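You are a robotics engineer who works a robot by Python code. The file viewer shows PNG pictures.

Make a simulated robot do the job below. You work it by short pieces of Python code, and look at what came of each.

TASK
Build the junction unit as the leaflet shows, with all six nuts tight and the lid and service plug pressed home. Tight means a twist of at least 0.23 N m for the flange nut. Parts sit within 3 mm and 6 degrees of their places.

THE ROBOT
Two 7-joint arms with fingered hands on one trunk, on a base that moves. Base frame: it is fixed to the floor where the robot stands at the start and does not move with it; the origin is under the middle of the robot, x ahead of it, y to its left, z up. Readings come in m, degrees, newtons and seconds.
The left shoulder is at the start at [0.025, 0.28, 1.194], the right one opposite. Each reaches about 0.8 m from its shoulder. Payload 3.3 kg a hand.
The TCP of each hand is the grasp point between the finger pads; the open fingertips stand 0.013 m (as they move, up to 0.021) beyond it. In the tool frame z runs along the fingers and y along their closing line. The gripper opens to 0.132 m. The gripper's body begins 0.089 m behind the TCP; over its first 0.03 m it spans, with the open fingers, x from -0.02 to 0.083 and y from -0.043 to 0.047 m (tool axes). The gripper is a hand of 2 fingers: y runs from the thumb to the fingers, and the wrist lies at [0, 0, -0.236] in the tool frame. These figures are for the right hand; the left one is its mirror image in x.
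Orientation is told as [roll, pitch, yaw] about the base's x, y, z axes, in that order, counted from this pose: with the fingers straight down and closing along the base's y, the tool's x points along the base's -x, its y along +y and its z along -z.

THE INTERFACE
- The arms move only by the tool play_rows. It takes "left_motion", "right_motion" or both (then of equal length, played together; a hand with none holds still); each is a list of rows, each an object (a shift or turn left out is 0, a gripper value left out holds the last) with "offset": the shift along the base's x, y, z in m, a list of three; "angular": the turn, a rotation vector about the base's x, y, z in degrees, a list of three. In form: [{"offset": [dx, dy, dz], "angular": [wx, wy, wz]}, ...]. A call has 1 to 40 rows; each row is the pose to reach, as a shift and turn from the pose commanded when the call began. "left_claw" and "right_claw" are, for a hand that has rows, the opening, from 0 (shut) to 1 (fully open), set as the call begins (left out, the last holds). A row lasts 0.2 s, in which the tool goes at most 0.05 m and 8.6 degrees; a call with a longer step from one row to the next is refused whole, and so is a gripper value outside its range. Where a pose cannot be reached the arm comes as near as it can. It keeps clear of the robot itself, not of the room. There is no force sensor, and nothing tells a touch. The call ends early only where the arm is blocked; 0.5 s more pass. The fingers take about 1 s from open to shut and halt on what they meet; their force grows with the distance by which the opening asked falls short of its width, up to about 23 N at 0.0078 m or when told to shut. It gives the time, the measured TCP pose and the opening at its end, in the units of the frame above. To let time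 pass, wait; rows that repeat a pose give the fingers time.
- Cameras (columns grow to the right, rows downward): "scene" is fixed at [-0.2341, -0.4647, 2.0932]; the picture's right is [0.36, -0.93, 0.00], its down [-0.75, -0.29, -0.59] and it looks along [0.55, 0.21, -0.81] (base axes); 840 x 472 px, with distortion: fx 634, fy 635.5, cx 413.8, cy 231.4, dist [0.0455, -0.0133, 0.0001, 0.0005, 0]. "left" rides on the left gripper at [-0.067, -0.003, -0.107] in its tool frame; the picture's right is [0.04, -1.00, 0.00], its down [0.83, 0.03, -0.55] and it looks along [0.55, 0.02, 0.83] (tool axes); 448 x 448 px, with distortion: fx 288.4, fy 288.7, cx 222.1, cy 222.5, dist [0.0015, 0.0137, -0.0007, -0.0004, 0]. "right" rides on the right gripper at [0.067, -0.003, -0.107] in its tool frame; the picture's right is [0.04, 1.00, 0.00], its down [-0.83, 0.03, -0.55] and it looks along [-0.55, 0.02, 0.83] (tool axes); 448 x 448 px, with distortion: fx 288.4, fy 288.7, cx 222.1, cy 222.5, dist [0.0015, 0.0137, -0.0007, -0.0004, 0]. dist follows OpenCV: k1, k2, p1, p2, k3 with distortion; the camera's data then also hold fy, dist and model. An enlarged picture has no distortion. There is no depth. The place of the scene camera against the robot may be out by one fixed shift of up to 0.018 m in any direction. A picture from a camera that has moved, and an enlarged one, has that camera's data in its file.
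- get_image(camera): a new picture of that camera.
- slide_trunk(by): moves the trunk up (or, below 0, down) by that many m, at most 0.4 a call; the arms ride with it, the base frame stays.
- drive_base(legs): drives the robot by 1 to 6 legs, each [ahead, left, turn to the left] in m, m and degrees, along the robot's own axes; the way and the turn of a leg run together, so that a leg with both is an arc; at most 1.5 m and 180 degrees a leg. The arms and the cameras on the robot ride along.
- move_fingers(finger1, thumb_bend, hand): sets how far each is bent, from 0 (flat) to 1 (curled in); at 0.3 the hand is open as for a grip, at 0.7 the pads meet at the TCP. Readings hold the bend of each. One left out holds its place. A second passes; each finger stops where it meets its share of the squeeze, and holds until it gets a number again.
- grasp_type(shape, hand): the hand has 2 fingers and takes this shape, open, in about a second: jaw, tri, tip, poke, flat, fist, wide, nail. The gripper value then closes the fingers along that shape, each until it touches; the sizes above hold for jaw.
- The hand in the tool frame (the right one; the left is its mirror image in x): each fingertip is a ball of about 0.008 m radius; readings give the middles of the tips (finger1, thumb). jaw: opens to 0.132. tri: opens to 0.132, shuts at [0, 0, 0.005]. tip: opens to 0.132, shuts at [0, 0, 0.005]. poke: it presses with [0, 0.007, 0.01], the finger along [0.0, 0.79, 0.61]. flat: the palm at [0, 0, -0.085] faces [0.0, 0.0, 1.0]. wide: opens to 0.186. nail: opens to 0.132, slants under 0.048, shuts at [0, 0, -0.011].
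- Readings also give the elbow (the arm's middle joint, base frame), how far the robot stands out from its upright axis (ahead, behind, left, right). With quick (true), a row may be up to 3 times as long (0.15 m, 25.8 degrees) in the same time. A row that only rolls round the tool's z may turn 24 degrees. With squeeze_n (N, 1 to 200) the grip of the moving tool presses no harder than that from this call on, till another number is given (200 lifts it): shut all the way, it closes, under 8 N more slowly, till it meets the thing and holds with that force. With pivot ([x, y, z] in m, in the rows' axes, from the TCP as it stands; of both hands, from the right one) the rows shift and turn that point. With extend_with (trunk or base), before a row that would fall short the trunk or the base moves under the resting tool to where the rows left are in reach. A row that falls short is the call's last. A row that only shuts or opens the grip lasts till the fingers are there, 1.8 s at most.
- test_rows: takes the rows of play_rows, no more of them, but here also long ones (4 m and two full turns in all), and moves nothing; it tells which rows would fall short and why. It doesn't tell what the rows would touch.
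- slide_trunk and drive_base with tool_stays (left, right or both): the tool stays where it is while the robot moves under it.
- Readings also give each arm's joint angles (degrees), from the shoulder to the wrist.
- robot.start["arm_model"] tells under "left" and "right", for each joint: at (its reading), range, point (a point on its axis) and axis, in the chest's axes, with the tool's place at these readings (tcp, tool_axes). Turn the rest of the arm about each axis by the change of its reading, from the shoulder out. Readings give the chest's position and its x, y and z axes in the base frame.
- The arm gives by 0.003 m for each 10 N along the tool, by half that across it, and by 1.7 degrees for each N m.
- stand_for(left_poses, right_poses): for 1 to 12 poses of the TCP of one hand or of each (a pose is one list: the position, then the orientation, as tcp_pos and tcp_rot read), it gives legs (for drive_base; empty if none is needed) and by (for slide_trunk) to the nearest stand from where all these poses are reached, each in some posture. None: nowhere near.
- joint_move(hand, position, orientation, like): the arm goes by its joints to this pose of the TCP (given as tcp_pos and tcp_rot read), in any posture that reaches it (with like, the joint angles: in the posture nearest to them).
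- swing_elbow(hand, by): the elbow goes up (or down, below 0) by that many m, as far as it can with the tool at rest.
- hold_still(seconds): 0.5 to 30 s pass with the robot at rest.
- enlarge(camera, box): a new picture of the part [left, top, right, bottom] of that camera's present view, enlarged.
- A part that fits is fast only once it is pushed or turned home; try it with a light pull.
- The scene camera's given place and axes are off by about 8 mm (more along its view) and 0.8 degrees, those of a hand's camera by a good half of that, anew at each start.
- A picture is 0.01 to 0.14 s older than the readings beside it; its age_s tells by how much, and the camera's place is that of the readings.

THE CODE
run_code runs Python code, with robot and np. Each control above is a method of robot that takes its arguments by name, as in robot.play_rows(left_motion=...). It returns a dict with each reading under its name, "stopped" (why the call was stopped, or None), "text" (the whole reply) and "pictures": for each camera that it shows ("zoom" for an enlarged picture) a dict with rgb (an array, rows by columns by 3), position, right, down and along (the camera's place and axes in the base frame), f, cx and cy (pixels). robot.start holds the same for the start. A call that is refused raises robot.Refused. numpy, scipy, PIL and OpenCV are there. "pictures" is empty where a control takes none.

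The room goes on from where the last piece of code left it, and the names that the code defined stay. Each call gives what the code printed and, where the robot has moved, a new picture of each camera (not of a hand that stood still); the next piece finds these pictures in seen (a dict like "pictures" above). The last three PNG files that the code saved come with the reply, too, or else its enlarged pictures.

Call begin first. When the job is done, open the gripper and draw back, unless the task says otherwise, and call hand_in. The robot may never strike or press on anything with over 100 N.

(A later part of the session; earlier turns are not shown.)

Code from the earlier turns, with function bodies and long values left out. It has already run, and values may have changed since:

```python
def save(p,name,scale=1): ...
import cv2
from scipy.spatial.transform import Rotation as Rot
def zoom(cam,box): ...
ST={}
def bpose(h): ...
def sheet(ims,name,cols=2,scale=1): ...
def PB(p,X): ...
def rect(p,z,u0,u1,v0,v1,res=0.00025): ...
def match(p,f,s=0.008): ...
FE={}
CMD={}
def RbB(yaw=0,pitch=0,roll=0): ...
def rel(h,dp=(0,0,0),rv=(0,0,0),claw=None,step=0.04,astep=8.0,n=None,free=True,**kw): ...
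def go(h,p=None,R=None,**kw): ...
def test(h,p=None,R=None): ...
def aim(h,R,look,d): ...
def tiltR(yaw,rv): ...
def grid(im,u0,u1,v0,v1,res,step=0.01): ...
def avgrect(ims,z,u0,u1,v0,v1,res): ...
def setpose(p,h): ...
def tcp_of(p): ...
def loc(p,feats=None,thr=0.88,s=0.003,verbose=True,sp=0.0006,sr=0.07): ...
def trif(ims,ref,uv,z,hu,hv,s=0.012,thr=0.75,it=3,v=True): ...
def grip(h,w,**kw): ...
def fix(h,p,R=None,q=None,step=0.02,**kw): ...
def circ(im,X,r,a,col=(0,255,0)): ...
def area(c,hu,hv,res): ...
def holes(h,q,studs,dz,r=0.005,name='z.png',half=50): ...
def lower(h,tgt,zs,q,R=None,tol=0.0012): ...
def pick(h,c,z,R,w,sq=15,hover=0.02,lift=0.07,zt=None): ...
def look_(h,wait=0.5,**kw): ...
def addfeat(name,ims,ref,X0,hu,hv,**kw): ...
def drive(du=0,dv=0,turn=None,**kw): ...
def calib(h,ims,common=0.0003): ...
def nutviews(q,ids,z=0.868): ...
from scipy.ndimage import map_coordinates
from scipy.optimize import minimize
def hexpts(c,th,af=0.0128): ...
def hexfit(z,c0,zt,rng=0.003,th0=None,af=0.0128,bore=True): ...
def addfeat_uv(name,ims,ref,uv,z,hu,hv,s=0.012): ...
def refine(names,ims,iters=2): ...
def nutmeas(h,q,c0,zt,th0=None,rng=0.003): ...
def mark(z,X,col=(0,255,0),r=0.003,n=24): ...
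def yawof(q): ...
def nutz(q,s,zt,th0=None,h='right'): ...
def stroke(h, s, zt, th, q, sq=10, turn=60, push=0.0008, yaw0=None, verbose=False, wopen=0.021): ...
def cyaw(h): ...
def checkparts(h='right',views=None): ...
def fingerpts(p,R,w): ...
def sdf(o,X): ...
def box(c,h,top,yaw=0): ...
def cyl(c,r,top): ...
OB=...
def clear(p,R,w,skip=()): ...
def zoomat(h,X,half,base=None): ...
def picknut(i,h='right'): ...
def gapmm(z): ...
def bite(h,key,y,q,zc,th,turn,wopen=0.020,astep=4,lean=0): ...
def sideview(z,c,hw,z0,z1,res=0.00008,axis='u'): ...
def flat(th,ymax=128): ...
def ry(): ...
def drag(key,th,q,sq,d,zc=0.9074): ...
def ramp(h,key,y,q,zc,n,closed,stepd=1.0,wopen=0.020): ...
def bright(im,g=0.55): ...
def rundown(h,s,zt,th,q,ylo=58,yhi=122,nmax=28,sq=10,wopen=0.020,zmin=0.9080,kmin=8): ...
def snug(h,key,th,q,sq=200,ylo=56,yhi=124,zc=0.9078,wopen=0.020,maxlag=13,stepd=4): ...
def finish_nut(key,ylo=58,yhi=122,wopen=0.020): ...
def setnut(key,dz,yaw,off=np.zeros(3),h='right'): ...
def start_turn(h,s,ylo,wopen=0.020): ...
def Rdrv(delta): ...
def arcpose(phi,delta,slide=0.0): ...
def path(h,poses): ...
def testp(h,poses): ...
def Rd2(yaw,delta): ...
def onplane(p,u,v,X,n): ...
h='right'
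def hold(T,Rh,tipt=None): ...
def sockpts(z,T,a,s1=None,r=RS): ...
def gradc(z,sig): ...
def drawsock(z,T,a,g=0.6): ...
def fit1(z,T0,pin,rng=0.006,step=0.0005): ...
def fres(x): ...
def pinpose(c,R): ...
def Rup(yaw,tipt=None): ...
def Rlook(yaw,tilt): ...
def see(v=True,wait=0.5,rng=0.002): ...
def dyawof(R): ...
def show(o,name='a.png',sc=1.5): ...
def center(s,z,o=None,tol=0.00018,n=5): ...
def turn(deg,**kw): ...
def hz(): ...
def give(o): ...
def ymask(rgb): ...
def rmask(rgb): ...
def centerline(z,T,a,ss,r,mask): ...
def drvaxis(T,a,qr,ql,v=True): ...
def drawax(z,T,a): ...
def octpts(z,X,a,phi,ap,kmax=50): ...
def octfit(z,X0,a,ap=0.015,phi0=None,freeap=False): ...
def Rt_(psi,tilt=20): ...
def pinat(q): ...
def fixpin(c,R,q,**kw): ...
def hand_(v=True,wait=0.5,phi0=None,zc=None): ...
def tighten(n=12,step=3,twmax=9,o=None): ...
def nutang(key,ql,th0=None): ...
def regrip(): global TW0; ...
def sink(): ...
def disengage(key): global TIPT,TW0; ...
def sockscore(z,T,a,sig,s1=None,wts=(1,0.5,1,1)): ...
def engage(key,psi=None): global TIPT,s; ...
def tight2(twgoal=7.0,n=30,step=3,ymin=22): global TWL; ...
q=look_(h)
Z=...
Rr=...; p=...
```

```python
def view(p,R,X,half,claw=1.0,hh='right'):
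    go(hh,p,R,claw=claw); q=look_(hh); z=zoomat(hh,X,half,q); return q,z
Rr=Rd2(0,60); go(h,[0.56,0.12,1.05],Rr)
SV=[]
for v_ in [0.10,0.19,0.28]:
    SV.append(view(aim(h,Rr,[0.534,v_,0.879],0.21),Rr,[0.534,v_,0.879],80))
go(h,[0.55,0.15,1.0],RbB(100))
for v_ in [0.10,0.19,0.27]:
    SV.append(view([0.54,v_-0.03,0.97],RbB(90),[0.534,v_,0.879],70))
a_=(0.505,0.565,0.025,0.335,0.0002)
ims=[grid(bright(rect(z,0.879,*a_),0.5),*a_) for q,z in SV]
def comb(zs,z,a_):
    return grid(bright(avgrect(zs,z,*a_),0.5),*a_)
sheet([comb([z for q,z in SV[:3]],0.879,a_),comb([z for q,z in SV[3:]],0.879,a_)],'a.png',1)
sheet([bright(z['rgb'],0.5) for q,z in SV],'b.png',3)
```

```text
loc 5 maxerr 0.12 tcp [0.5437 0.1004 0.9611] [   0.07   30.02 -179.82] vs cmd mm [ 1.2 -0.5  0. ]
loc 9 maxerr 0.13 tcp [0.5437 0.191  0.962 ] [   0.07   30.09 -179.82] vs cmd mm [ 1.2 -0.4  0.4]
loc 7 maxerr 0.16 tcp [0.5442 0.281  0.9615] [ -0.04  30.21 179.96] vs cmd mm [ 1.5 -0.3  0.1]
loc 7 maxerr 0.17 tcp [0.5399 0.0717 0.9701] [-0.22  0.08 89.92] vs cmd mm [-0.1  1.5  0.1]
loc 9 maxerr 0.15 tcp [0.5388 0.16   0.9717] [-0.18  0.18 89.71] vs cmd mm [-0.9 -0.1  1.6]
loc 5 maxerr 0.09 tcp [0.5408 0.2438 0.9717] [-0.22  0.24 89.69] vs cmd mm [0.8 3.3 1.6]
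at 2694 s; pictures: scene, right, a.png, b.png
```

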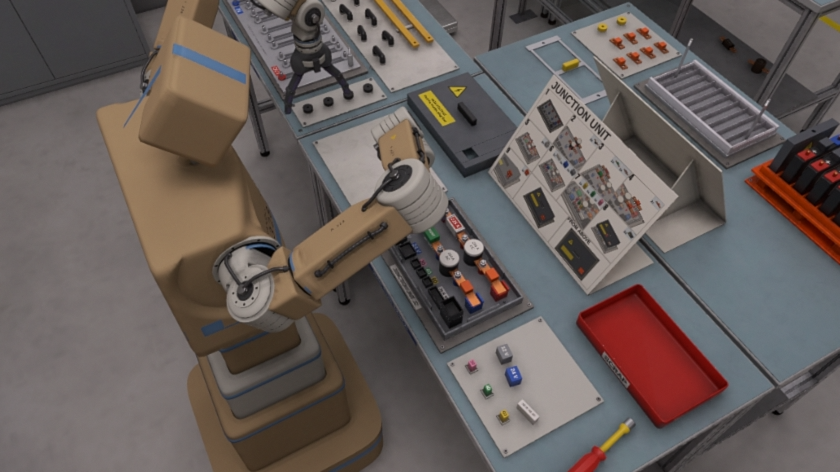

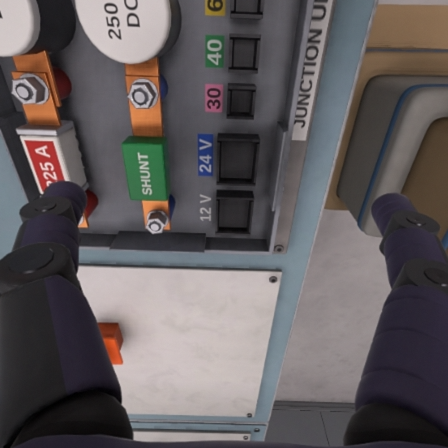

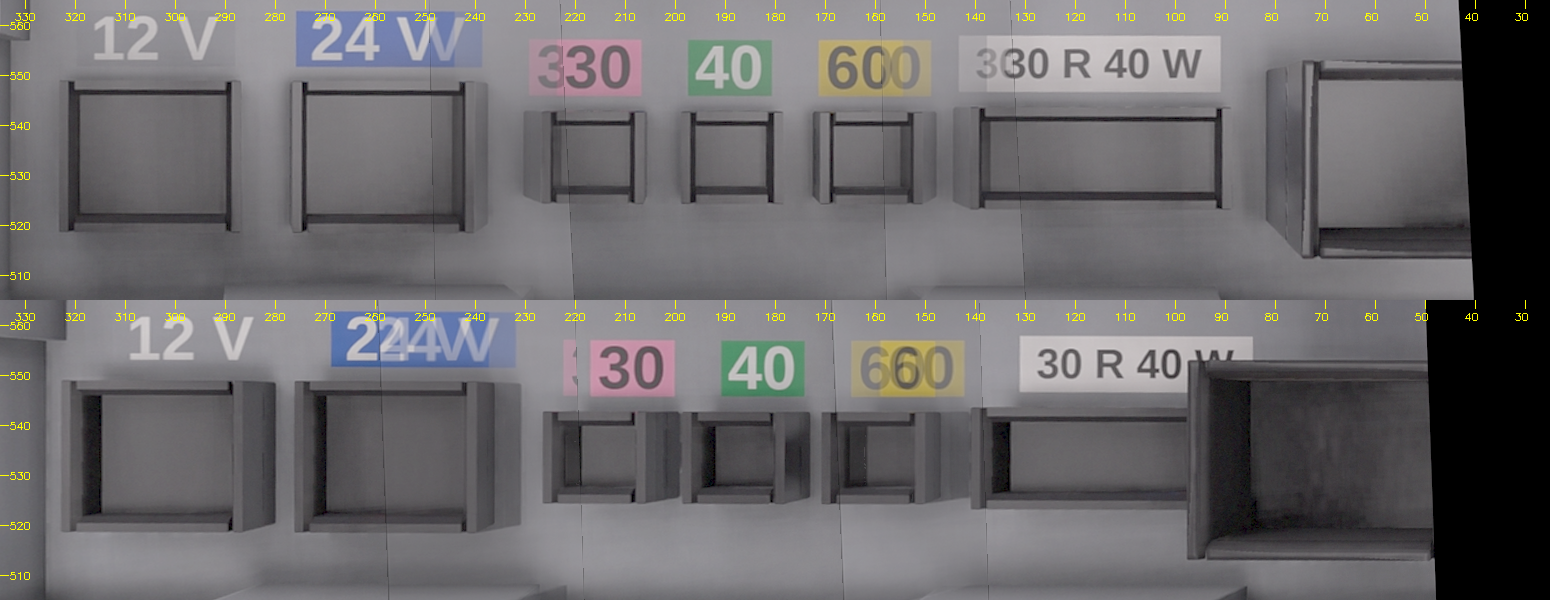

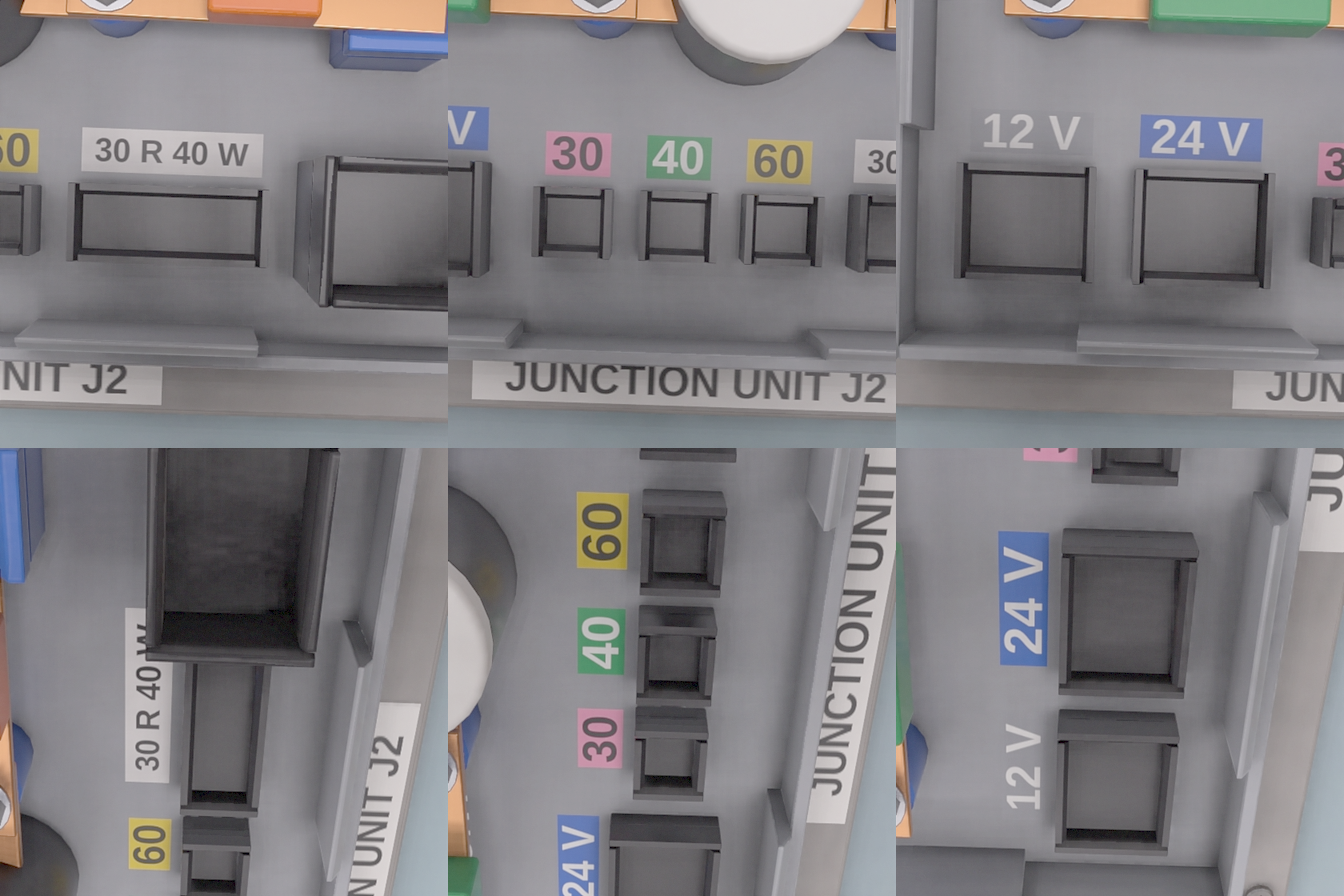

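```python
go(h,[0.55,0.05,1.02],RbB(110))
PV=[]
for X in [[0.583,-0.094,0.8835],[0.56,-0.19,0.88],[0.516,-0.09,0.8816],[0.516,-0.15,0.8816]]:
    Rr=Rd2(-20,60); p=aim(h,Rr,X,0.20); t=test(h,p,Rr); print(t[:80])
    if t.startswith('every'): PV.append(view(p,Rr,X,70))
for X in [[0.583,-0.094,0.8835],[0.56,-0.19,0.88],[0.516,-0.09,0.8816],[0.516,-0.15,0.8816]]:
    Rr=RbB(90); p=aim(h,Rr,X,0.21); t=test(h,p,Rr); print(t[:80])
    if t.startswith('every'): PV.append(view(p,Rr,X,70))
sheet([z for q,z in PV],'b.png',4,0.85)
```

```text
every row is in reach
loc 6 maxerr 0.10 tcp [ 0.59   -0.0971  0.9539] [ -0.2   30.22 159.93] vs cmd mm [-0.6 -1.4 -1.9]
every row is in reach
loc 4 maxerr 0.05 tcp [ 0.5682 -0.1919  0.9528] [ -0.18  30.07 159.93] vs cmd mm [ 0.6 -0.2  0.2]
every row is in reach
loc 6 maxerr 0.07 tcp [ 0.5227 -0.0922  0.9523] [ -0.13  30.13 159.94] vs cmd mm [-0.8 -0.5 -1.8]
every row is in reach
loc 6 maxerr 0.08 tcp [ 0.525  -0.1532  0.9532] [ -0.14  30.04 159.95] vs cmd mm [ 1.2 -1.4 -1. ]
every row is in reach
loc 7 maxerr 0.31 tcp [ 0.5851 -0.1437  0.9513] [-0.1  -0.15 89.88] vs cmd mm [ 0.8 -1.1  0.5]
every row is in reach
loc 5 maxerr 0.09 tcp [ 0.5605 -0.24    0.9463] [ 0.11  0.01 89.92] vs cmd mm [-0.6 -1.5 -0.9]
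every row is in reach
loc 6 maxerr 0.10 tcp [ 0.5152 -0.1389  0.9484] [ 0.19 -0.   89.93] vs cmd mm [-1.9 -0.3 -0.5]
every row is in reach
loc 5 maxerr 0.10 tcp [ 0.5175 -0.199   0.9477] [ 0.13  0.02 89.91] vs cmd mm [ 0.3 -0.6 -1.1]
at 2712 s; pictures: scene, right, b.png
```

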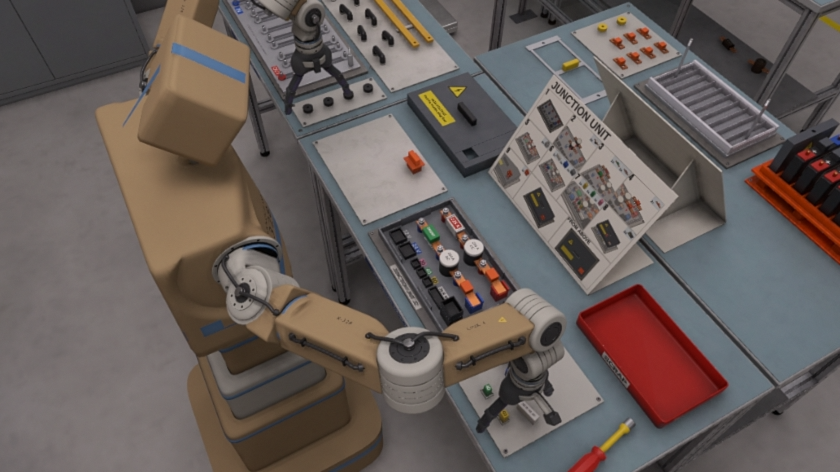

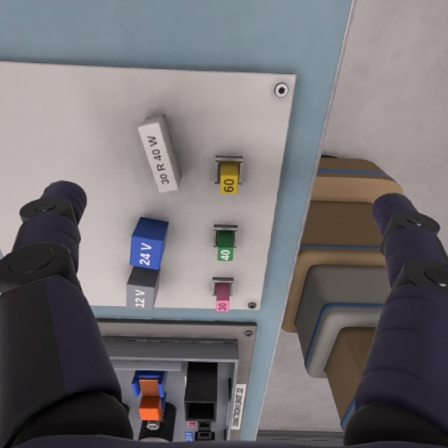

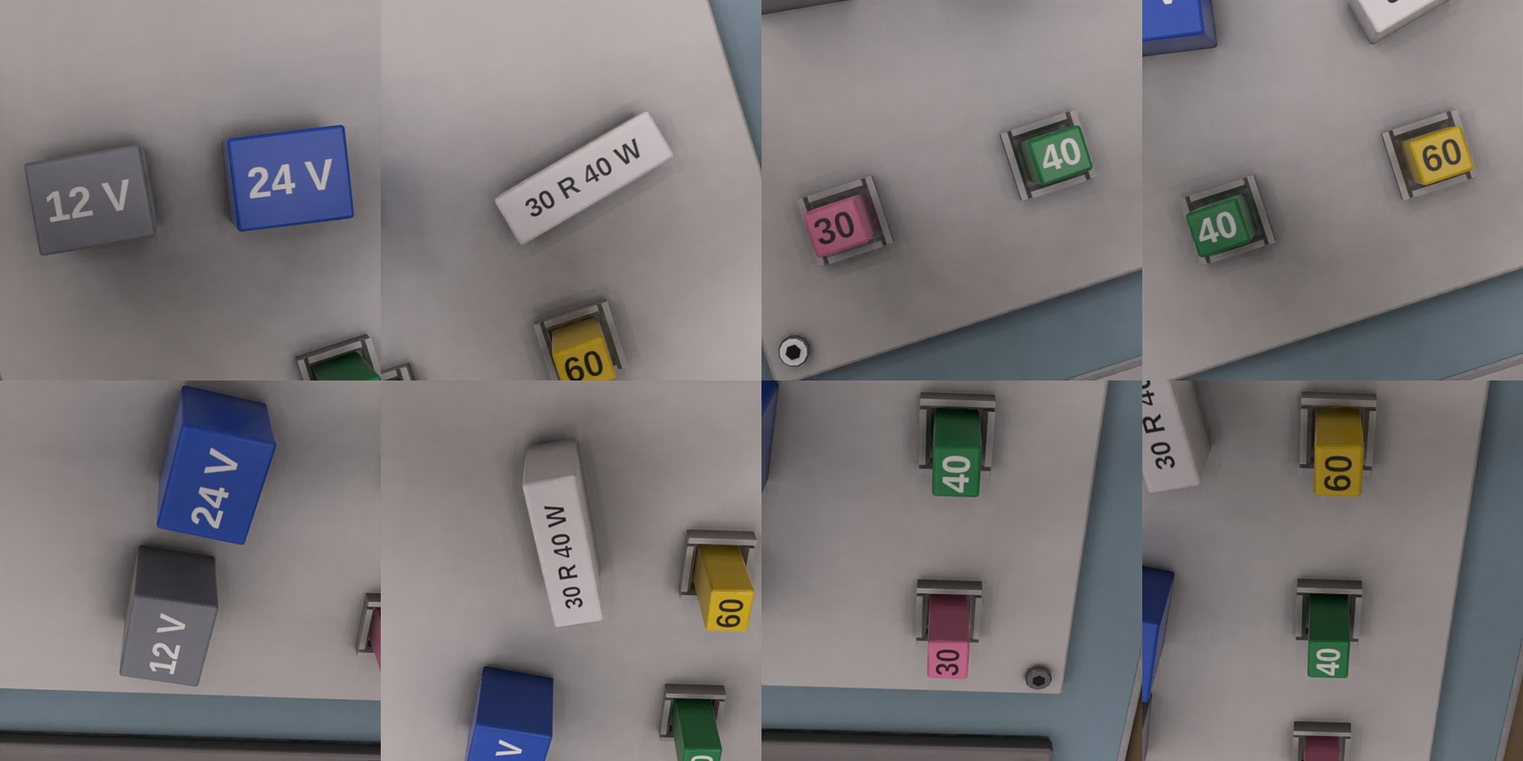

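```python
def boxedges(z,c,R,d,n=10,bottom=True,m=0.12):
    """c = centre of the top face, R its axes, d=(du,dv,dz)"""
    cc=c-R[:,2]*d[2]/2; hd=np.array(d)/2; cam=R.T@(z['C']-cc); vis=lambda ax,sg: cam[ax]*sg>hd[ax]
    P=[]; tt=np.linspace(-1+2*m,1-2*m,n)
    for ax in range(3):
        a1,a2=[k for k in range(3) if k!=ax]
        for s1 in(-1,1):
            for s2 in(-1,1):
                v1,v2=vis(a1,s1),vis(a2,s2)
                if not(v1 or v2): continue
                if not bottom and a2==2 and s2<0: continue
                X=np.zeros((n,3)); X[:,ax]=tt*hd[ax]; X[:,a1]=s1*hd[a1]; X[:,a2]=s2*hd[a2]
                P.append((cc+X@R.T,0.5 if (v1 and v2) else 1.0))
    return P
def edgescore(z,E,sig):
    gx,gy=gradc(z,sig); P=PB(z,np.concatenate([e for e,w in E])); n=len(E[0][0]); P=P.reshape(len(E),n,2)
    t=P[:,-1]-P[:,0]; ln=np.linalg.norm(t,axis=1); t/=ln[:,None]+1e-9; N=np.repeat(np.c_[t[:,1],-t[:,0]],n,0); P=P.reshape(-1,2)
    w=np.repeat([w_*min(1,l/40) for (e,w_),l in zip(E,ln)],n); co=[P[:,1],P[:,0]]
    e=np.stack([map_coordinates(gx[...,c],co,order=1)*N[:,0]+map_coordinates(gy[...,c],co,order=1)*N[:,1] for c in range(3)],1)
    return (w*np.sqrt(np.linalg.norm(e,axis=1))).sum()/(w.sum()+1e-9)
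def boxfit(zs,c,R,d,free='xyw',sigs=(5,2.5,1.2),bottom=True,prior=0.0):
    idx=['xyzrpwUVH'.index(k) for k in free]; sc=np.array([1e-3]*3+[np.radians(2)]*3+[1e-3]*3)
    def un(x):
        f=np.zeros(9); f[idx]=x; f=f*sc; return c+f[:3],Rot.from_rotvec(f[3:6]).as_matrix()@R,np.array(d)+f[6:]
    x=np.zeros(len(idx))
    for sig in sigs:
        F=lambda x:-sum(edgescore(z,boxedges(z,*un(x),bottom=bottom),sig) for z in zs)/len(zs)+prior*(x**2).sum()
        r=minimize(F,x,method='Nelder-Mead',options=dict(initial_simplex=x+np.r_[np.zeros((1,len(x))),np.eye(len(x))*0.12*sig],xatol=0.01,fatol=1e-4,maxfev=500)); x=r.x
    return (*un(x),-r.fun)
def drawbox(z,c,R,d,g=0.7,col=(0,255,0),im=None,bottom=True):
    im=np.ascontiguousarray(bright(z['rgb'],g)) if im is None else im
    for e,w in boxedges(z,c,R,d,n=7,m=0,bottom=bottom):
        for x in PB(z,e): cv2.circle(im,(int(round(x[0]*16)),int(round(x[1]*16))),14,col,-1,cv2.LINE_AA,4)
    return im
Rz=lambda a: Rot.from_euler('z',a,degrees=True).as_matrix()
eul=lambda R: Rot.from_matrix(R).as_euler('xyz',degrees=True).round(2)
PART={'r12':([0.588,-0.069,0.8835],-7,[0.023,0.029,0.028],(0,4)),'r24':([0.5778,-0.119,0.8835],-10,[0.023,0.029,0.028],(0,4)),'res':([0.5606,-0.192,0.8796],12,[0.014,0.047,0.024],(1,5)),
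 'f30':([0.5152,-0.059,0.8816],0,[0.012,0.014,0.026],(2,6)),'f40':([0.5158,-0.1185,0.8816],0,[0.012,0.014,0.026],(2,3,6,7)),'f60':([0.5164,-0.178,0.8816],0,[0.012,0.014,0.026],(3,7))}
PP_={}; ims=[]
for k,(c,yw,d,vi) in PART.items():
    zs=[PV[i][1] for i in vi]
    c_,R_,d_,scv=boxfit(zs,np.array(c),Rz(yw),d,'xyzwUV',bottom=k[0]!='f'); PP_[k]=(c_,R_,d_)
    print(k,(c_*1000).round(1),eul(R_),(d_*1000).round(1),round(scv,2))
    ims+=[drawbox(z,c_,R_,d_) for z in (zs[0],zs[-1])]
sheet(ims[:6],'a.png',3);sheet(ims[6:],'b.png',3)
```

```text
r12 [588.9 -68.5 882.4] [ 0.    0.   -8.33] [23.8 29.6 28. ] 2.07
r24 [ 578.3 -119.3  883.2] [  0.     0.   -10.97] [23.8 29.2 28. ] 2.62
res [ 562.1 -193.4  879. ] [ 0.    0.   11.74] [13.6 46.5 24. ] 2.18
f30 [516.4 -58.5 880.5] [0. 0. 0.] [12.  13.3 26. ] 2.32
f40 [ 516.2 -118.9  880.5] [0.   0.   0.01] [11.9 13.8 26. ] 2.77
f60 [ 516.2 -179.2  881.5] [0.   0.   0.06] [11.9 13.  26. ] 2.97
at 2712 s; pictures: a.png, b.png
```

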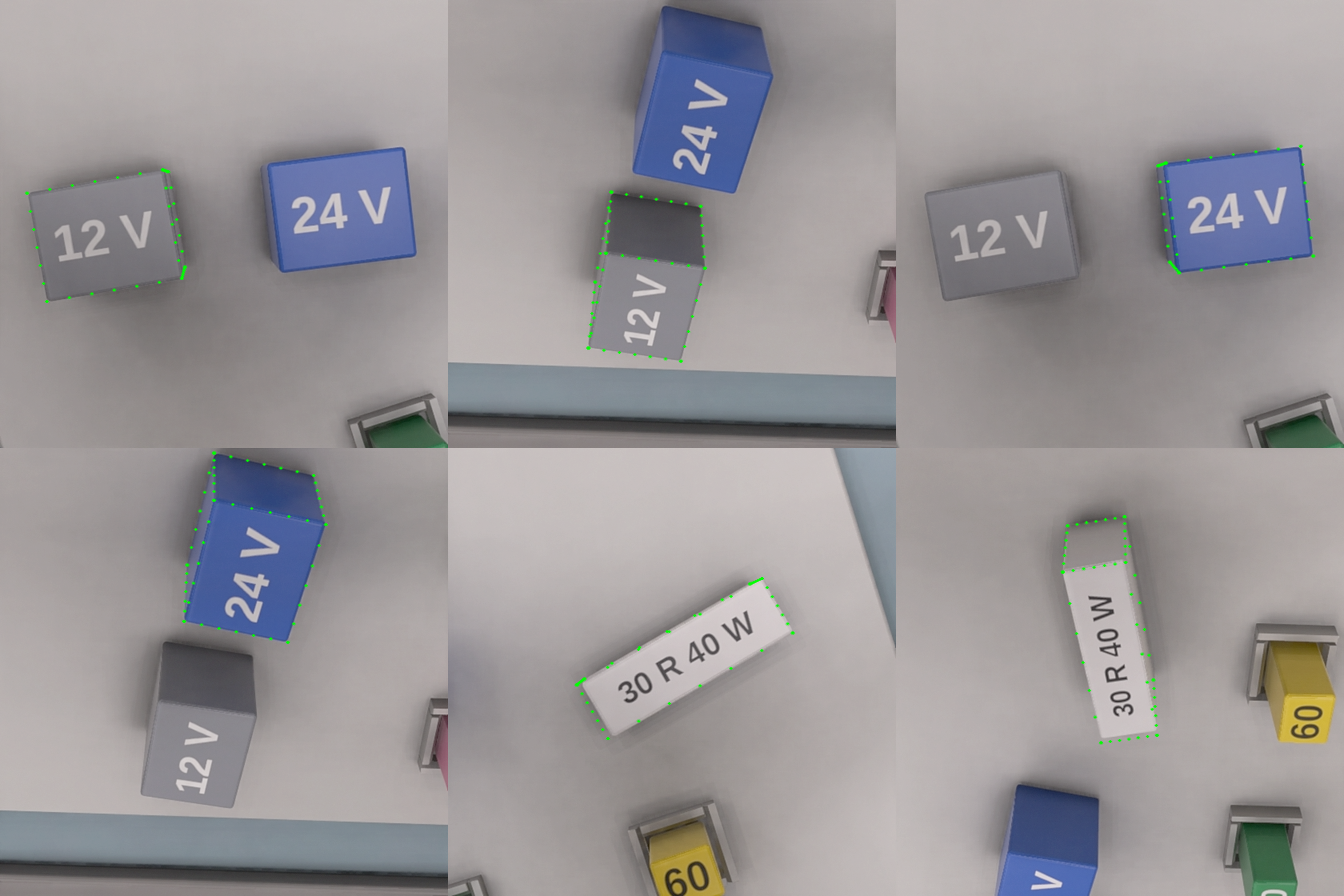

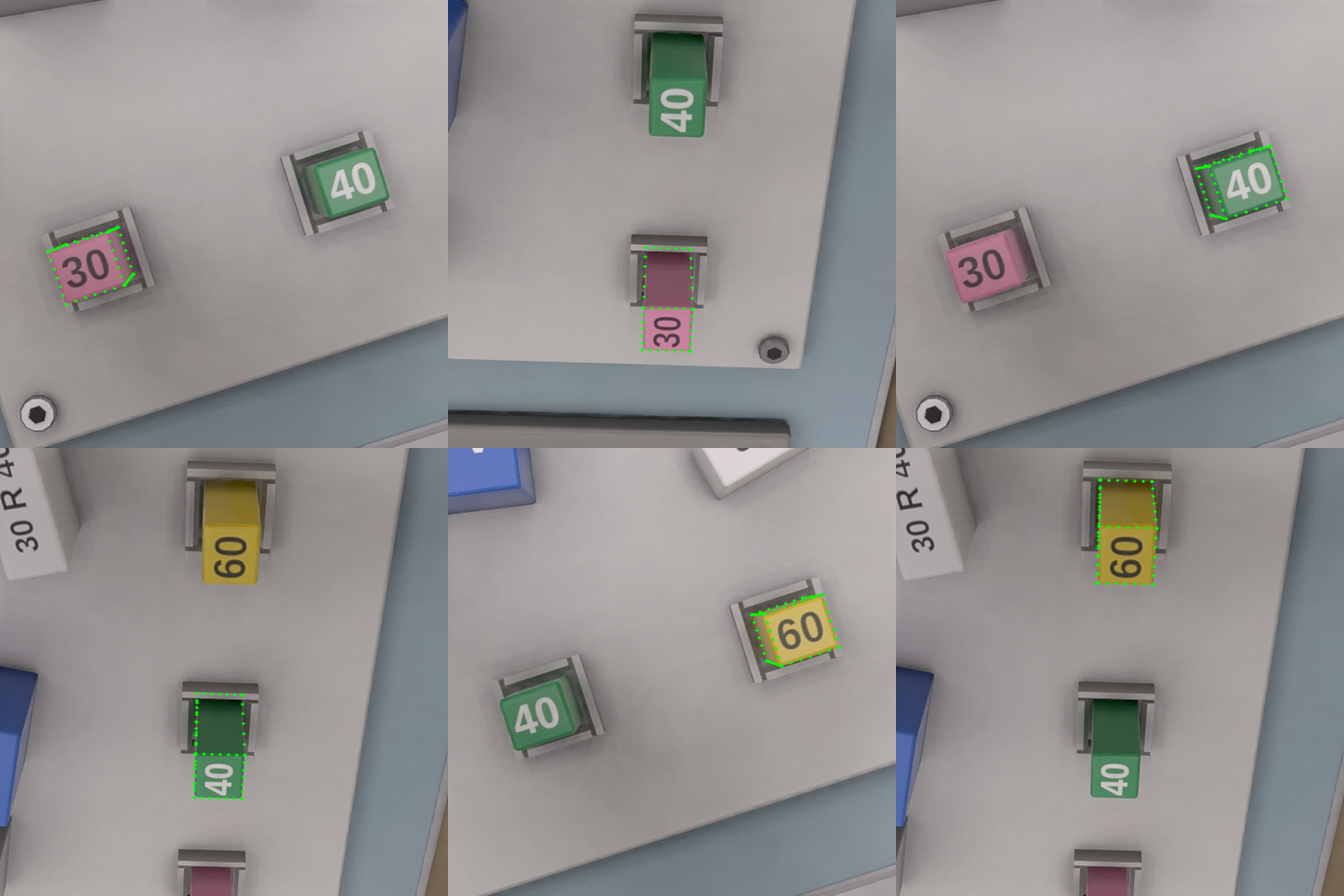

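```python
DIM={'r12':[0.024,0.030,0.028],'r24':[0.024,0.030,0.028],'res':[0.014,0.046,0.024],'f30':[0.012,0.014,0.026],'f40':[0.012,0.014,0.026],'f60':[0.012,0.014,0.026]}
SOCK={'r12':[0.5337,0.3048],'r24':[0.5337,0.2582],'res':[0.5335,0.1148],'f30':[0.5336,0.2166],'f40':[0.5336,0.1886],'f60':[0.5336,0.1606]}
OB['wnear']['top']=0.885
OB['tab1']=dict(c=np.array([0.504,0.261]),h=np.array([0.003,0.031]),top=0.893,yaw=0)
OB['tab2']=dict(c=np.array([0.504,0.12]),h=np.array([0.003,0.031]),top=0.893,yaw=0)
for k in SOCK:
    for dep in [0.005,0.008,0.011]:
        top=0.879-dep+DIM[k][2]; p=[*SOCK[k],top-0.004+0.005]
        print(k,dep,'u:',clear(p,RbB(90),DIM[k][0]),clear(p,RbB(90),DIM[k][0]+0.004),' v:',clear(p,RbB(180),DIM[k][1]),clear(p,RbB(180),DIM[k][1]+0.004))
```

```text
r12 0.005 u: (np.float64(7.1), 'tab1') (np.float64(6.5), 'tab1')  v: (np.float64(-1.5), 'wleft') (np.float64(-2.5), 'wleft')
r12 0.008 u: (np.float64(5.3), 'wnear') (np.float64(4.0), 'wnear')  v: (np.float64(-3.3), 'wleft') (np.float64(-5.0), 'wleft')
r12 0.011 u: (np.float64(2.9), 'wnear') (np.float64(1.7), 'wnear')  v: (np.float64(-5.2), 'wleft') (np.float64(-6.6), 'wleft')
r24 0.005 u: (np.float64(0.1), 'tab1') (np.float64(-1.1), 'tab1')  v: (np.float64(19.2), 'tab1') (np.float64(19.2), 'tab1')
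r24 0.008 u: (np.float64(-2.2), 'tab1') (np.float64(-3.5), 'tab1')  v: (np.float64(18.8), 'tab1') (np.float64(18.8), 'tab1')
r24 0.011 u: (np.float64(-4.6), 'tab1') (np.float64(-5.5), 'tab1')  v: (np.float64(18.6), 'tab1') (np.float64(18.6), 'tab1')
res 0.005 u: (np.float64(-0.1), 'tab2') (np.float64(-1.3), 'tab2')  v: (np.float64(-18.1), 'plugs') (np.float64(-19.6), 'plugs')
res 0.008 u: (np.float64(-2.3), 'tab2') (np.float64(-3.7), 'tab2')  v: (np.float64(-20.0), 'plugs') (np.float64(-21.1), 'plugs')
res 0.011 u: (np.float64(-4.8), 'tab2') (np.float64(-5.6), 'tab2')  v: (np.float64(-22.5), 'plugs') (np.float64(-22.5), 'plugs')
f30 0.005 u: (np.float64(8.7), 'tab1') (np.float64(8.0), 'tab1')  v: (np.float64(18.8), 'tab1') (np.float64(18.8), 'tab1')
f30 0.008 u: (np.float64(7.3), 'wnear') (np.float64(6.1), 'wnear')  v: (np.float64(18.6), 'tab1') (np.float64(18.6), 'tab1')
f30 0.011 u: (np.float64(5.0), 'wnear') (np.float64(3.7), 'wnear')  v: (np.float64(18.5), 'tab1') (np.float64(18.5), 'tab1')
f40 0.005 u: (np.float64(4.5), 'cb') (np.float64(3.2), 'cb')  v: (np.float64(22.6), 'wnear') (np.float64(22.3), 'tab2')
f40 0.008 u: (np.float64(3.0), 'cb') (np.float64(1.5), 'cb')  v: (np.float64(21.7), 'wnear') (np.float64(21.2), 'tab2')
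f40 0.011 u: (np.float64(1.2), 'cb') (np.float64(-0.1), 'cb')  v: (np.float64(20.6), 'tab2') (np.float64(20.2), 'tab2')
f60 0.005 u: (np.float64(1.4), 'cb') (np.float64(-0.1), 'cb')  v: (np.float64(18.8), 'tab2') (np.float64(18.8), 'tab2')
f60 0.008 u: (np.float64(-0.6), 'cb') (np.float64(-2.1), 'cb')  v: (np.float64(18.6), 'tab2') (np.float64(18.6), 'tab2')
f60 0.011 u: (np.float64(-2.2), 'cb') (np.float64(-3.7), 'cb')  v: (np.float64(18.4), 'tab2') (np.float64(18.4), 'tab2')
at 2712 s; pictures: none, as the robot has not moved
```

```python
TN={'r12':'t12','r24':'t24','res':'tres','f30':'t30','f40':'t40','f60':'t60'}
TOP={'r12':0.8835,'r24':0.8835,'res':0.8795,'f30':0.8815,'f40':0.8815,'f60':0.8815}
def servo(tg,R=None,tol=0.0004,n=3,hh='right',step=0.006):
    for k in range(n):
        q=look_(hh,verbose=False); t,Rt=tcp_of(q); e=np.asarray(tg)-t
        if np.abs(e).max()<tol: break
        rel(hh,e*0.85,free=False,step=step)
    else: q=look_(hh,verbose=False)
    print('servo n',len(q['used']),'err mm',((tcp_of(q)[0]-tg)*1000).round(2)); return q
def pickpart(k,along='u',dz=0.0015,sq=12,extra=0.010):
    global HP
    c,Rp,d=PP_[k]; c=c.copy(); c[2]=TOP[k]; yw=eul(Rp)[2]; R=RbB((90 if along=='u' else 180)+yw); w=DIM[k][0 if along=='u' else 1]
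    tg=c+[0,0,dz]; print('clear',clear(tg,R,w+extra,skip=(k,)))
    t=CMD[h]['p']
    if t[2]<0.94: rel(h,[0,0,0.95-t[2]])
    go(h,[*c[:2],0.95],R,claw=(w+extra)/0.132); go(h,tg+[0,0,0.016],R,step=0.015)
    q=servo(tg+[0,0,0.016],n=1)
    z=zoomat(h,c-[0,0,0.008],55,q); c2,R2,_,scv=boxfit([z],c,Rp,DIM[k],'xyw',bottom=k[0]!='f'); print('refit',((c2-c)*1000).round(2),eul(R2)[2]-yw)
    FE.pop(TN[k],None); OB.pop(k,None)
    if np.linalg.norm(c2-c)<0.002: tg=(c+c2)/2+[0,0,dz]; c=(c+c2)/2
    fix(h,tg,R,q,step=0.006,free=False); q=servo(tg)
    grip(h,0,squeeze_n=sq); q0=look_(h,verbose=False); print('opening',ST[h+'_opening'])
    rel(h,[0,0,0.016],step=0.006,free=False); rel(h,[0,0,0.05],step=0.02); q1=look_(h,verbose=False)
    t0,R0=tcp_of(q0); t,Rt=tcp_of(q1); HP=(R0.T@(c-t0),R0.T@Rp)
    cc,RR=t+Rt@HP[0],Rt@HP[1]; z1=zoomat(h,cc-[0,0,0.008],70,q1); c3,R3,_,scv=boxfit([z1],cc,RR,DIM[k],'xyrpw',prior=0.01)
    print('in hand: moved',((c3-cc)*1000).round(2),'rot',eul(R3),'score',round(scv,2),'opening',ST[h+'_opening'])
    HP=(Rt.T@(c3-t),Rt.T@R3); sheet([q,q0,drawbox(z1,c3,R3,DIM[k])],'a.png',3)
pickpart('res')
```

```text
clear (np.float64(8.5), 'f60')
servo n 4 err mm [-0.22  0.01  0.69]
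refit [ 0.02 -0.58  0.  ] 0.2599999999999998
servo n 3 err mm [0.14 0.1  0.14]
opening 0.011
in hand: moved [ 0.89 -0.27  0.  ] rot [ 1.24 -0.79 12.1 ] score 1.48 opening 0.011
at 2724 s; pictures: scene, right, a.png
```

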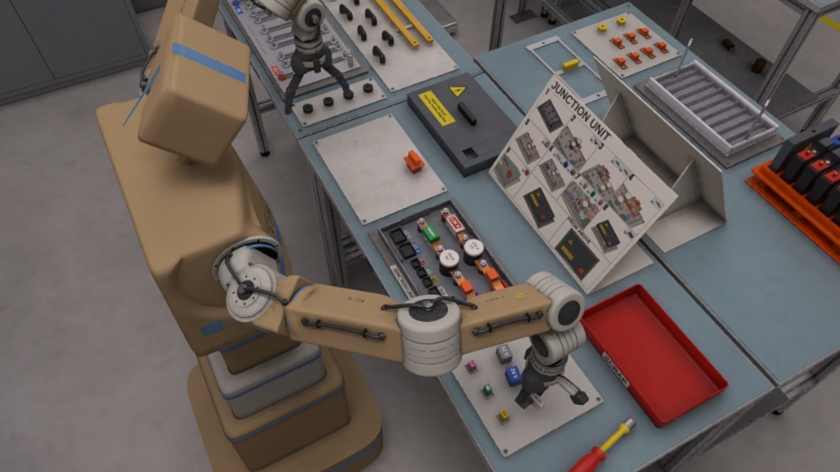

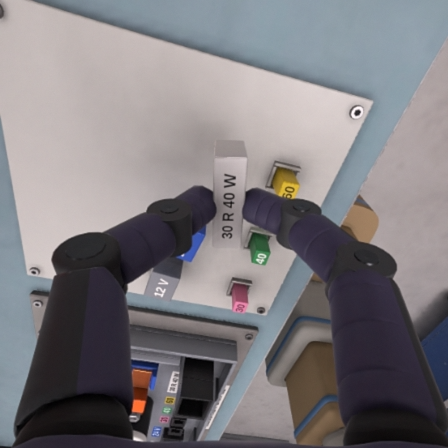

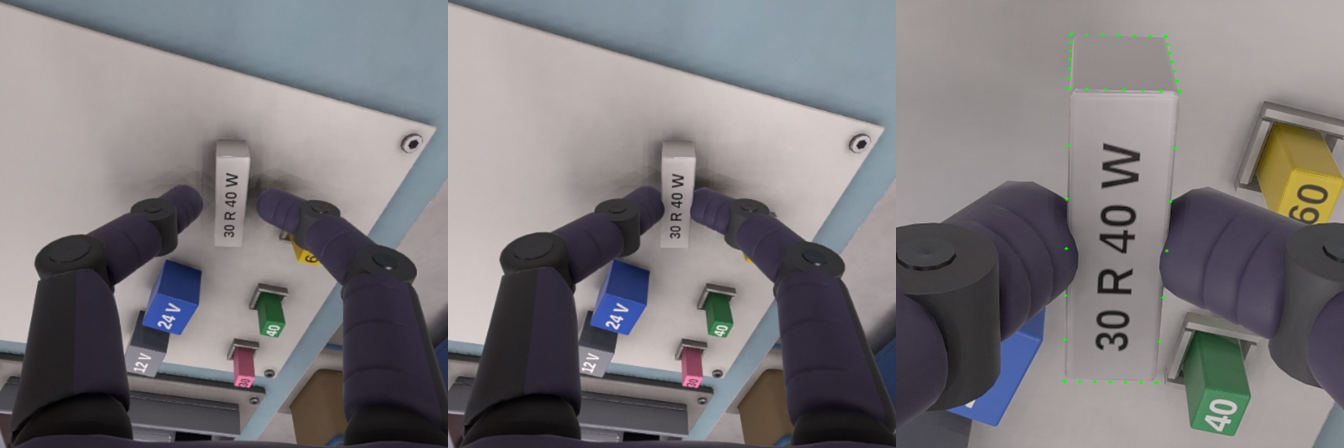

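```python
def handfor(c,Rp=np.eye(3)):
    R=Rp@HP[1].T; return np.asarray(c)-R@HP[0],R
def watch(X,yaw=112,tilt=18,d=0.31):
    Rl=Rlook(yaw,tilt); p=aim('left',Rl,X,d); t=test('left',p,Rl); print('left',p,t[:90])
    if t.startswith('every'): go('left',p,Rl)
def seepart(k,free='xyzrpw',v=True,half=(62,38),bottom=True,prior=0.004):
    qr=look_('right',verbose=False); ql=look_('left',wait=0,verbose=False); t,R=tcp_of(qr); c,Rp=t+R@HP[0],R@HP[1]
    X=c-[0,0,DIM[k][2]*0.55]; zr=zoomat('right',X,half[0],qr); zl=zoomat('left',X,half[1],ql)
    c2,R2,_,scv=boxfit([zr,zl],c,Rp,DIM[k],free,sigs=(3,1.5),prior=prior,bottom=bottom)
    b=c2-R2[:,2]*DIM[k][2]
    if v: print('n',len(qr['used']),len(ql['used']),'bottom-sock',((b[:2]-SOCK[k])*1000).round(2),'z %.4f'%b[2],'rot',eul(R2),'vs hand',((c2-c)*1000).round(2),'sc %.2f'%scv)
    return dict(qr=qr,ql=ql,zr=zr,zl=zl,c=c2,R=R2,b=b,t=t,Rt=R,k=k)
def drawsk(im,z,k,zr=0.879):
    d=np.array(DIM[k][:2])/2+0.003; S=np.array(SOCK[k]); pts=np.array([[*(S+d*sg),zr] for sg in([1,1],[1,-1],[-1,-1],[-1,1])])
    cv2.polylines(im,[np.round(PB(z,pts)*16).astype(np.int32)],True,(255,255,0),1,cv2.LINE_AA,4); return im
def showp(o,name='a.png',sc=1.5):
    sheet([drawsk(drawbox(z,o['c'],o['R'],DIM[o['k']],g=0.55),z,o['k']) for z in (o['zl'],o['zr'])],name,2,sc)
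def carry(k,zb=0.890):
    p,R=handfor([*SOCK[k],0.935+DIM[k][2]]); t=CMD[h]['p']; rel(h,[0,0,p[2]-t[2]]); go(h,p,R)
    go(h,*handfor([*SOCK[k],0.900+DIM[k][2]]),step=0.015); q=look_(h,verbose=False)
    fix(h,*handfor([*SOCK[k],zb+DIM[k][2]]),q,step=0.005,free=False)
k='res'; carry(k); watch([*SOCK[k],0.885]); o=seepart(k); showp(o)
```

```text
left [0.4822 0.2503 0.996 ] left hand would fall short: row 10 (row 10: the arm would meet the robot's body; short by 
n 4 0 bottom-sock [ 0.57 -0.79] z 0.8902 rot [-1.01  0.43  0.27] vs hand [ 0.12 -0.39  0.97] sc 3.32
at 2730 s; pictures: scene, right, a.png
```

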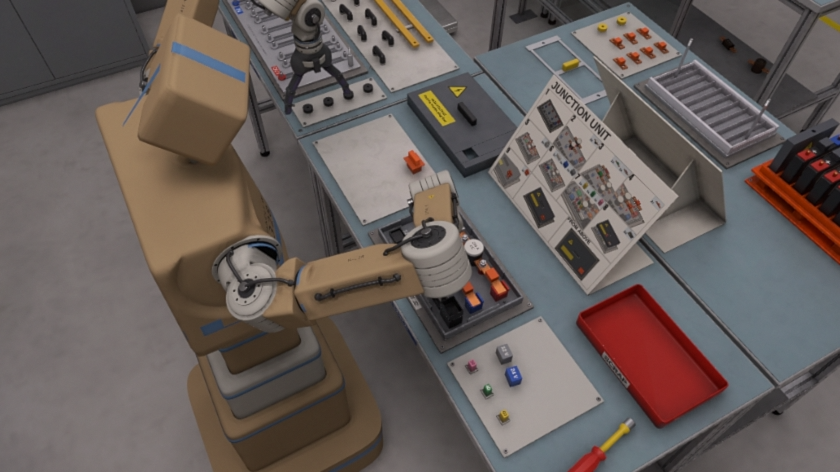

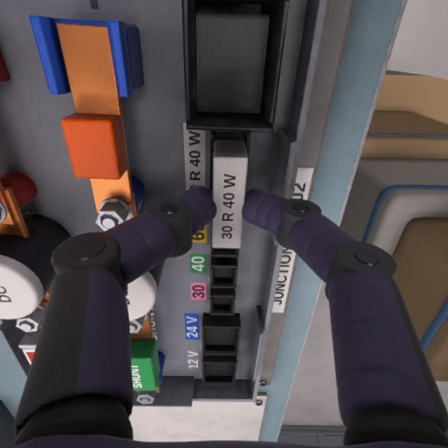

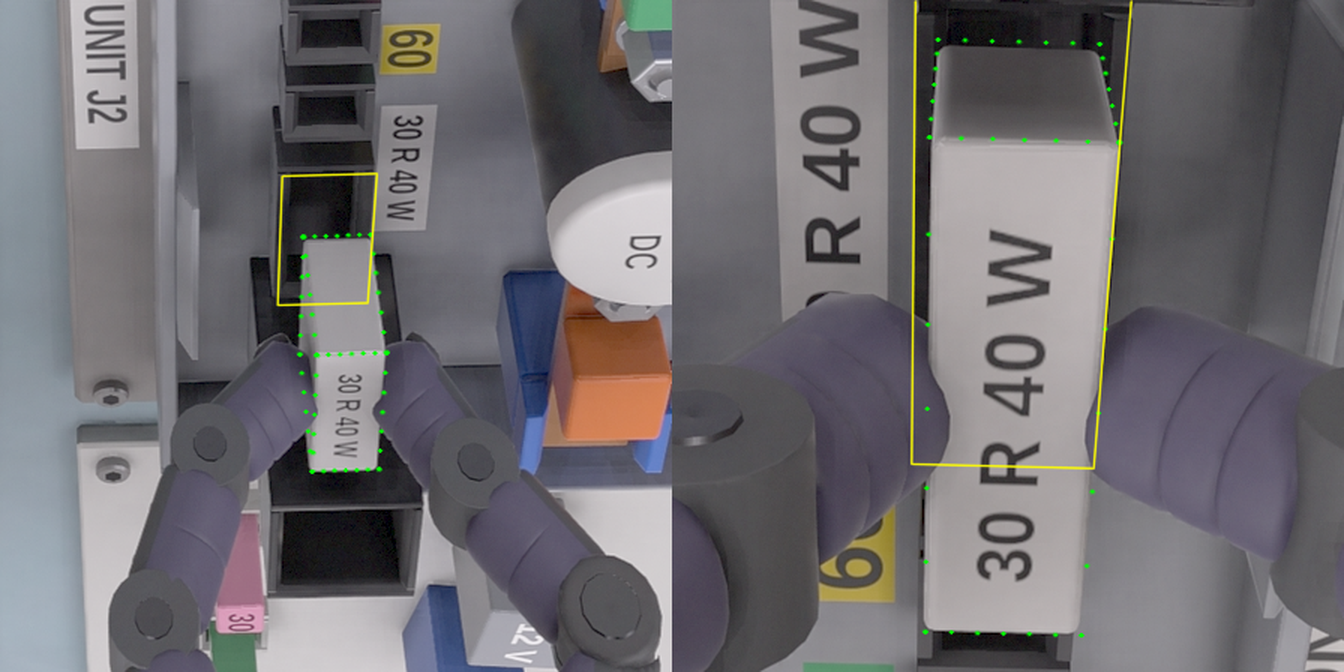

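```python
def watch(X,opts=None):
    for yaw,tilt,d in opts or [(112,15,0.30),(100,12,0.30),(100,15,0.33),(112,12,0.33),(90,12,0.33),(100,15,0.36),(90,15,0.36),(90,15,0.40)]:
        Rl=Rlook(yaw,tilt); p=aim('left',Rl,X,d); t=test('left',p,Rl)
        if t.startswith('every'): print('left',yaw,tilt,d,p); go('left',p,Rl); return True
    print('no watch pose')
watch([*SOCK[k],0.885]); o=seepart(k); showp(o)
```

```text
left 100 15 0.36 [0.507  0.289  1.0364]
n 4 8 bottom-sock [ 0.75 -0.81] z 0.8888 rot [ 0.04  0.01 -0.21] vs hand [ 0.15  0.16 -0.3 ] sc 2.80
at 2733 s; pictures: scene, left, a.png
```

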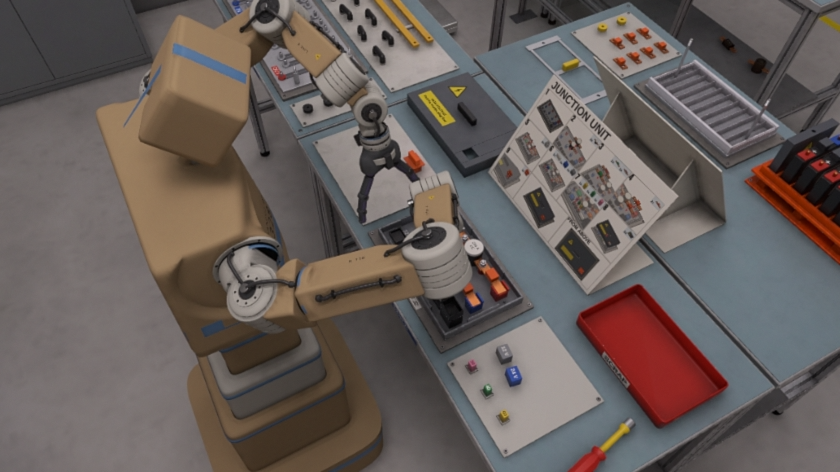

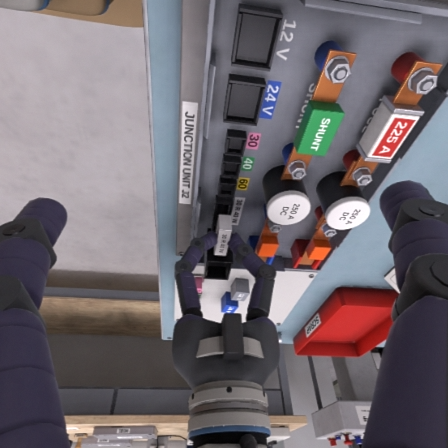

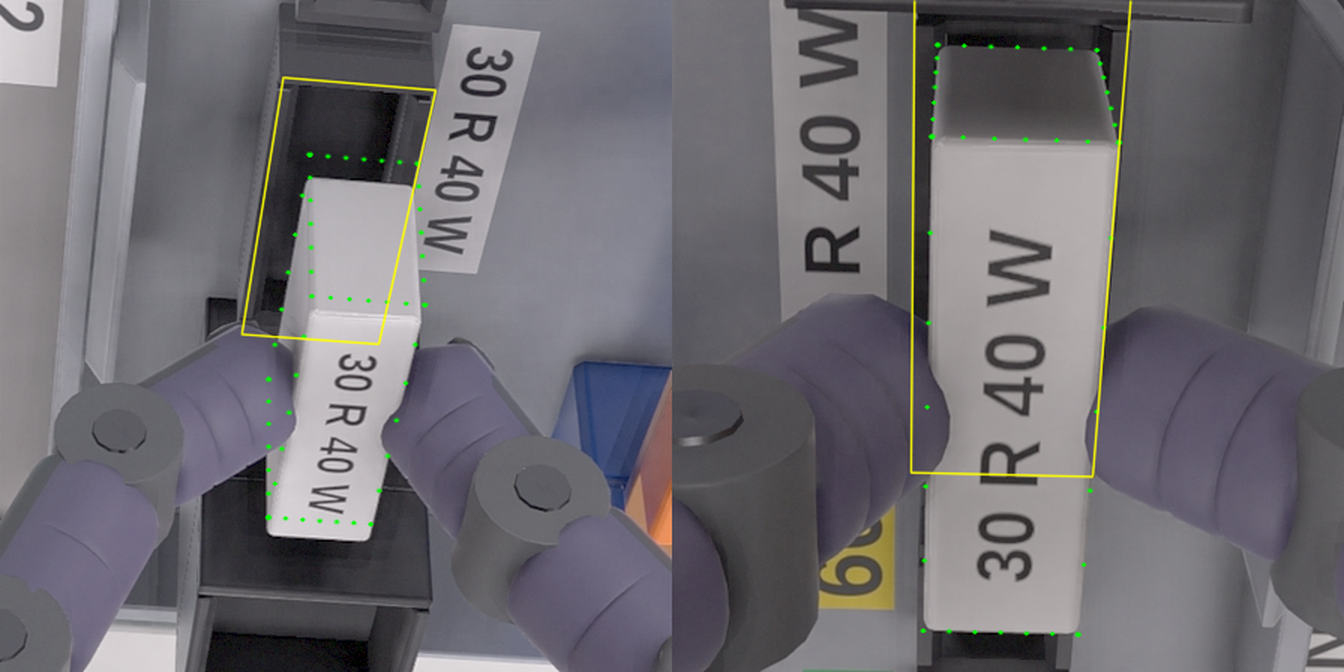

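```python
print(o['qr']['used'],o['t'],bpose('right')[0],CMD['right']['p']); print(o['ql']['used'],tcp_of(o['ql'])[0],bpose('left')[0],CMD['left']['p'])
print(o['c'],HP[0])
for q_ in (o['qr'],o['ql']):
    for n in q_['used']:
        m=match(q_,FE[n],0.003); print(n,FE[n]['X'],(np.array(m[0])-PB(q_,FE[n]['X'])).round(2),round(m[1],2))
c2,R2,_,scv=boxfit([o['zr'],o['zl']],o['c']+[0,-0.0012,0.002],o['R'],DIM[k],'xyzrpw',sigs=(3,1.5),prior=0.004); print(c2,eul(R2),scv)
o2=dict(o); o2['c']=c2; o2['R']=R2; showp(o2)
```

```text
['V12', 'V24', 'f30', 'f40'] [0.5334 0.1144 0.9148] [0.533  0.1141 0.9145] [0.5329 0.1157 0.9152]
['V12', 'V24', 'f30', 'f40', 'f60', 'shl', 'cb', 'ful'] [0.5077 0.2865 1.0367] [0.5082 0.2864 1.0366] [0.5074 0.2885 1.0365]
[0.5343 0.114  0.9128] [ 0.0005 -0.0008  0.0017]
V12 [0.5584 0.3051 0.865 ] [-0.07 -0.06] 0.91
V24 [0.5583 0.2586 0.865 ] [ 0.01 -0.01] 0.95
f30 [0.553  0.2162 0.865 ] [-0.02  0.01] 0.97
f40 [0.5531 0.1878 0.865 ] [0.06 0.04] 0.98
V12 [0.5584 0.3051 0.865 ] [-0.01  0.09] 0.98
V24 [0.5583 0.2586 0.865 ] [-0.05  0.03] 0.99
f30 [0.553  0.2162 0.865 ] [0.02 0.  ] 0.97
f40 [0.5531 0.1878 0.865 ] [-0.06  0.01] 0.95
f60 [0.5531 0.1603 0.865 ] [-0.01  0.01] 0.88
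shl [0.594  0.2551 0.91  ] [ 0.09 -0.09] 0.96
cb [0.5946 0.1701 0.9143] [-0.09  0.05] 0.91
ful [0.6597 0.2549 0.9034] [ 0.1  -0.16] 0.97
[0.5342 0.1121 0.9149] [ 0.97  0.6  -0.11] 3.111794361145529
at 2733 s; pictures: a.png
```

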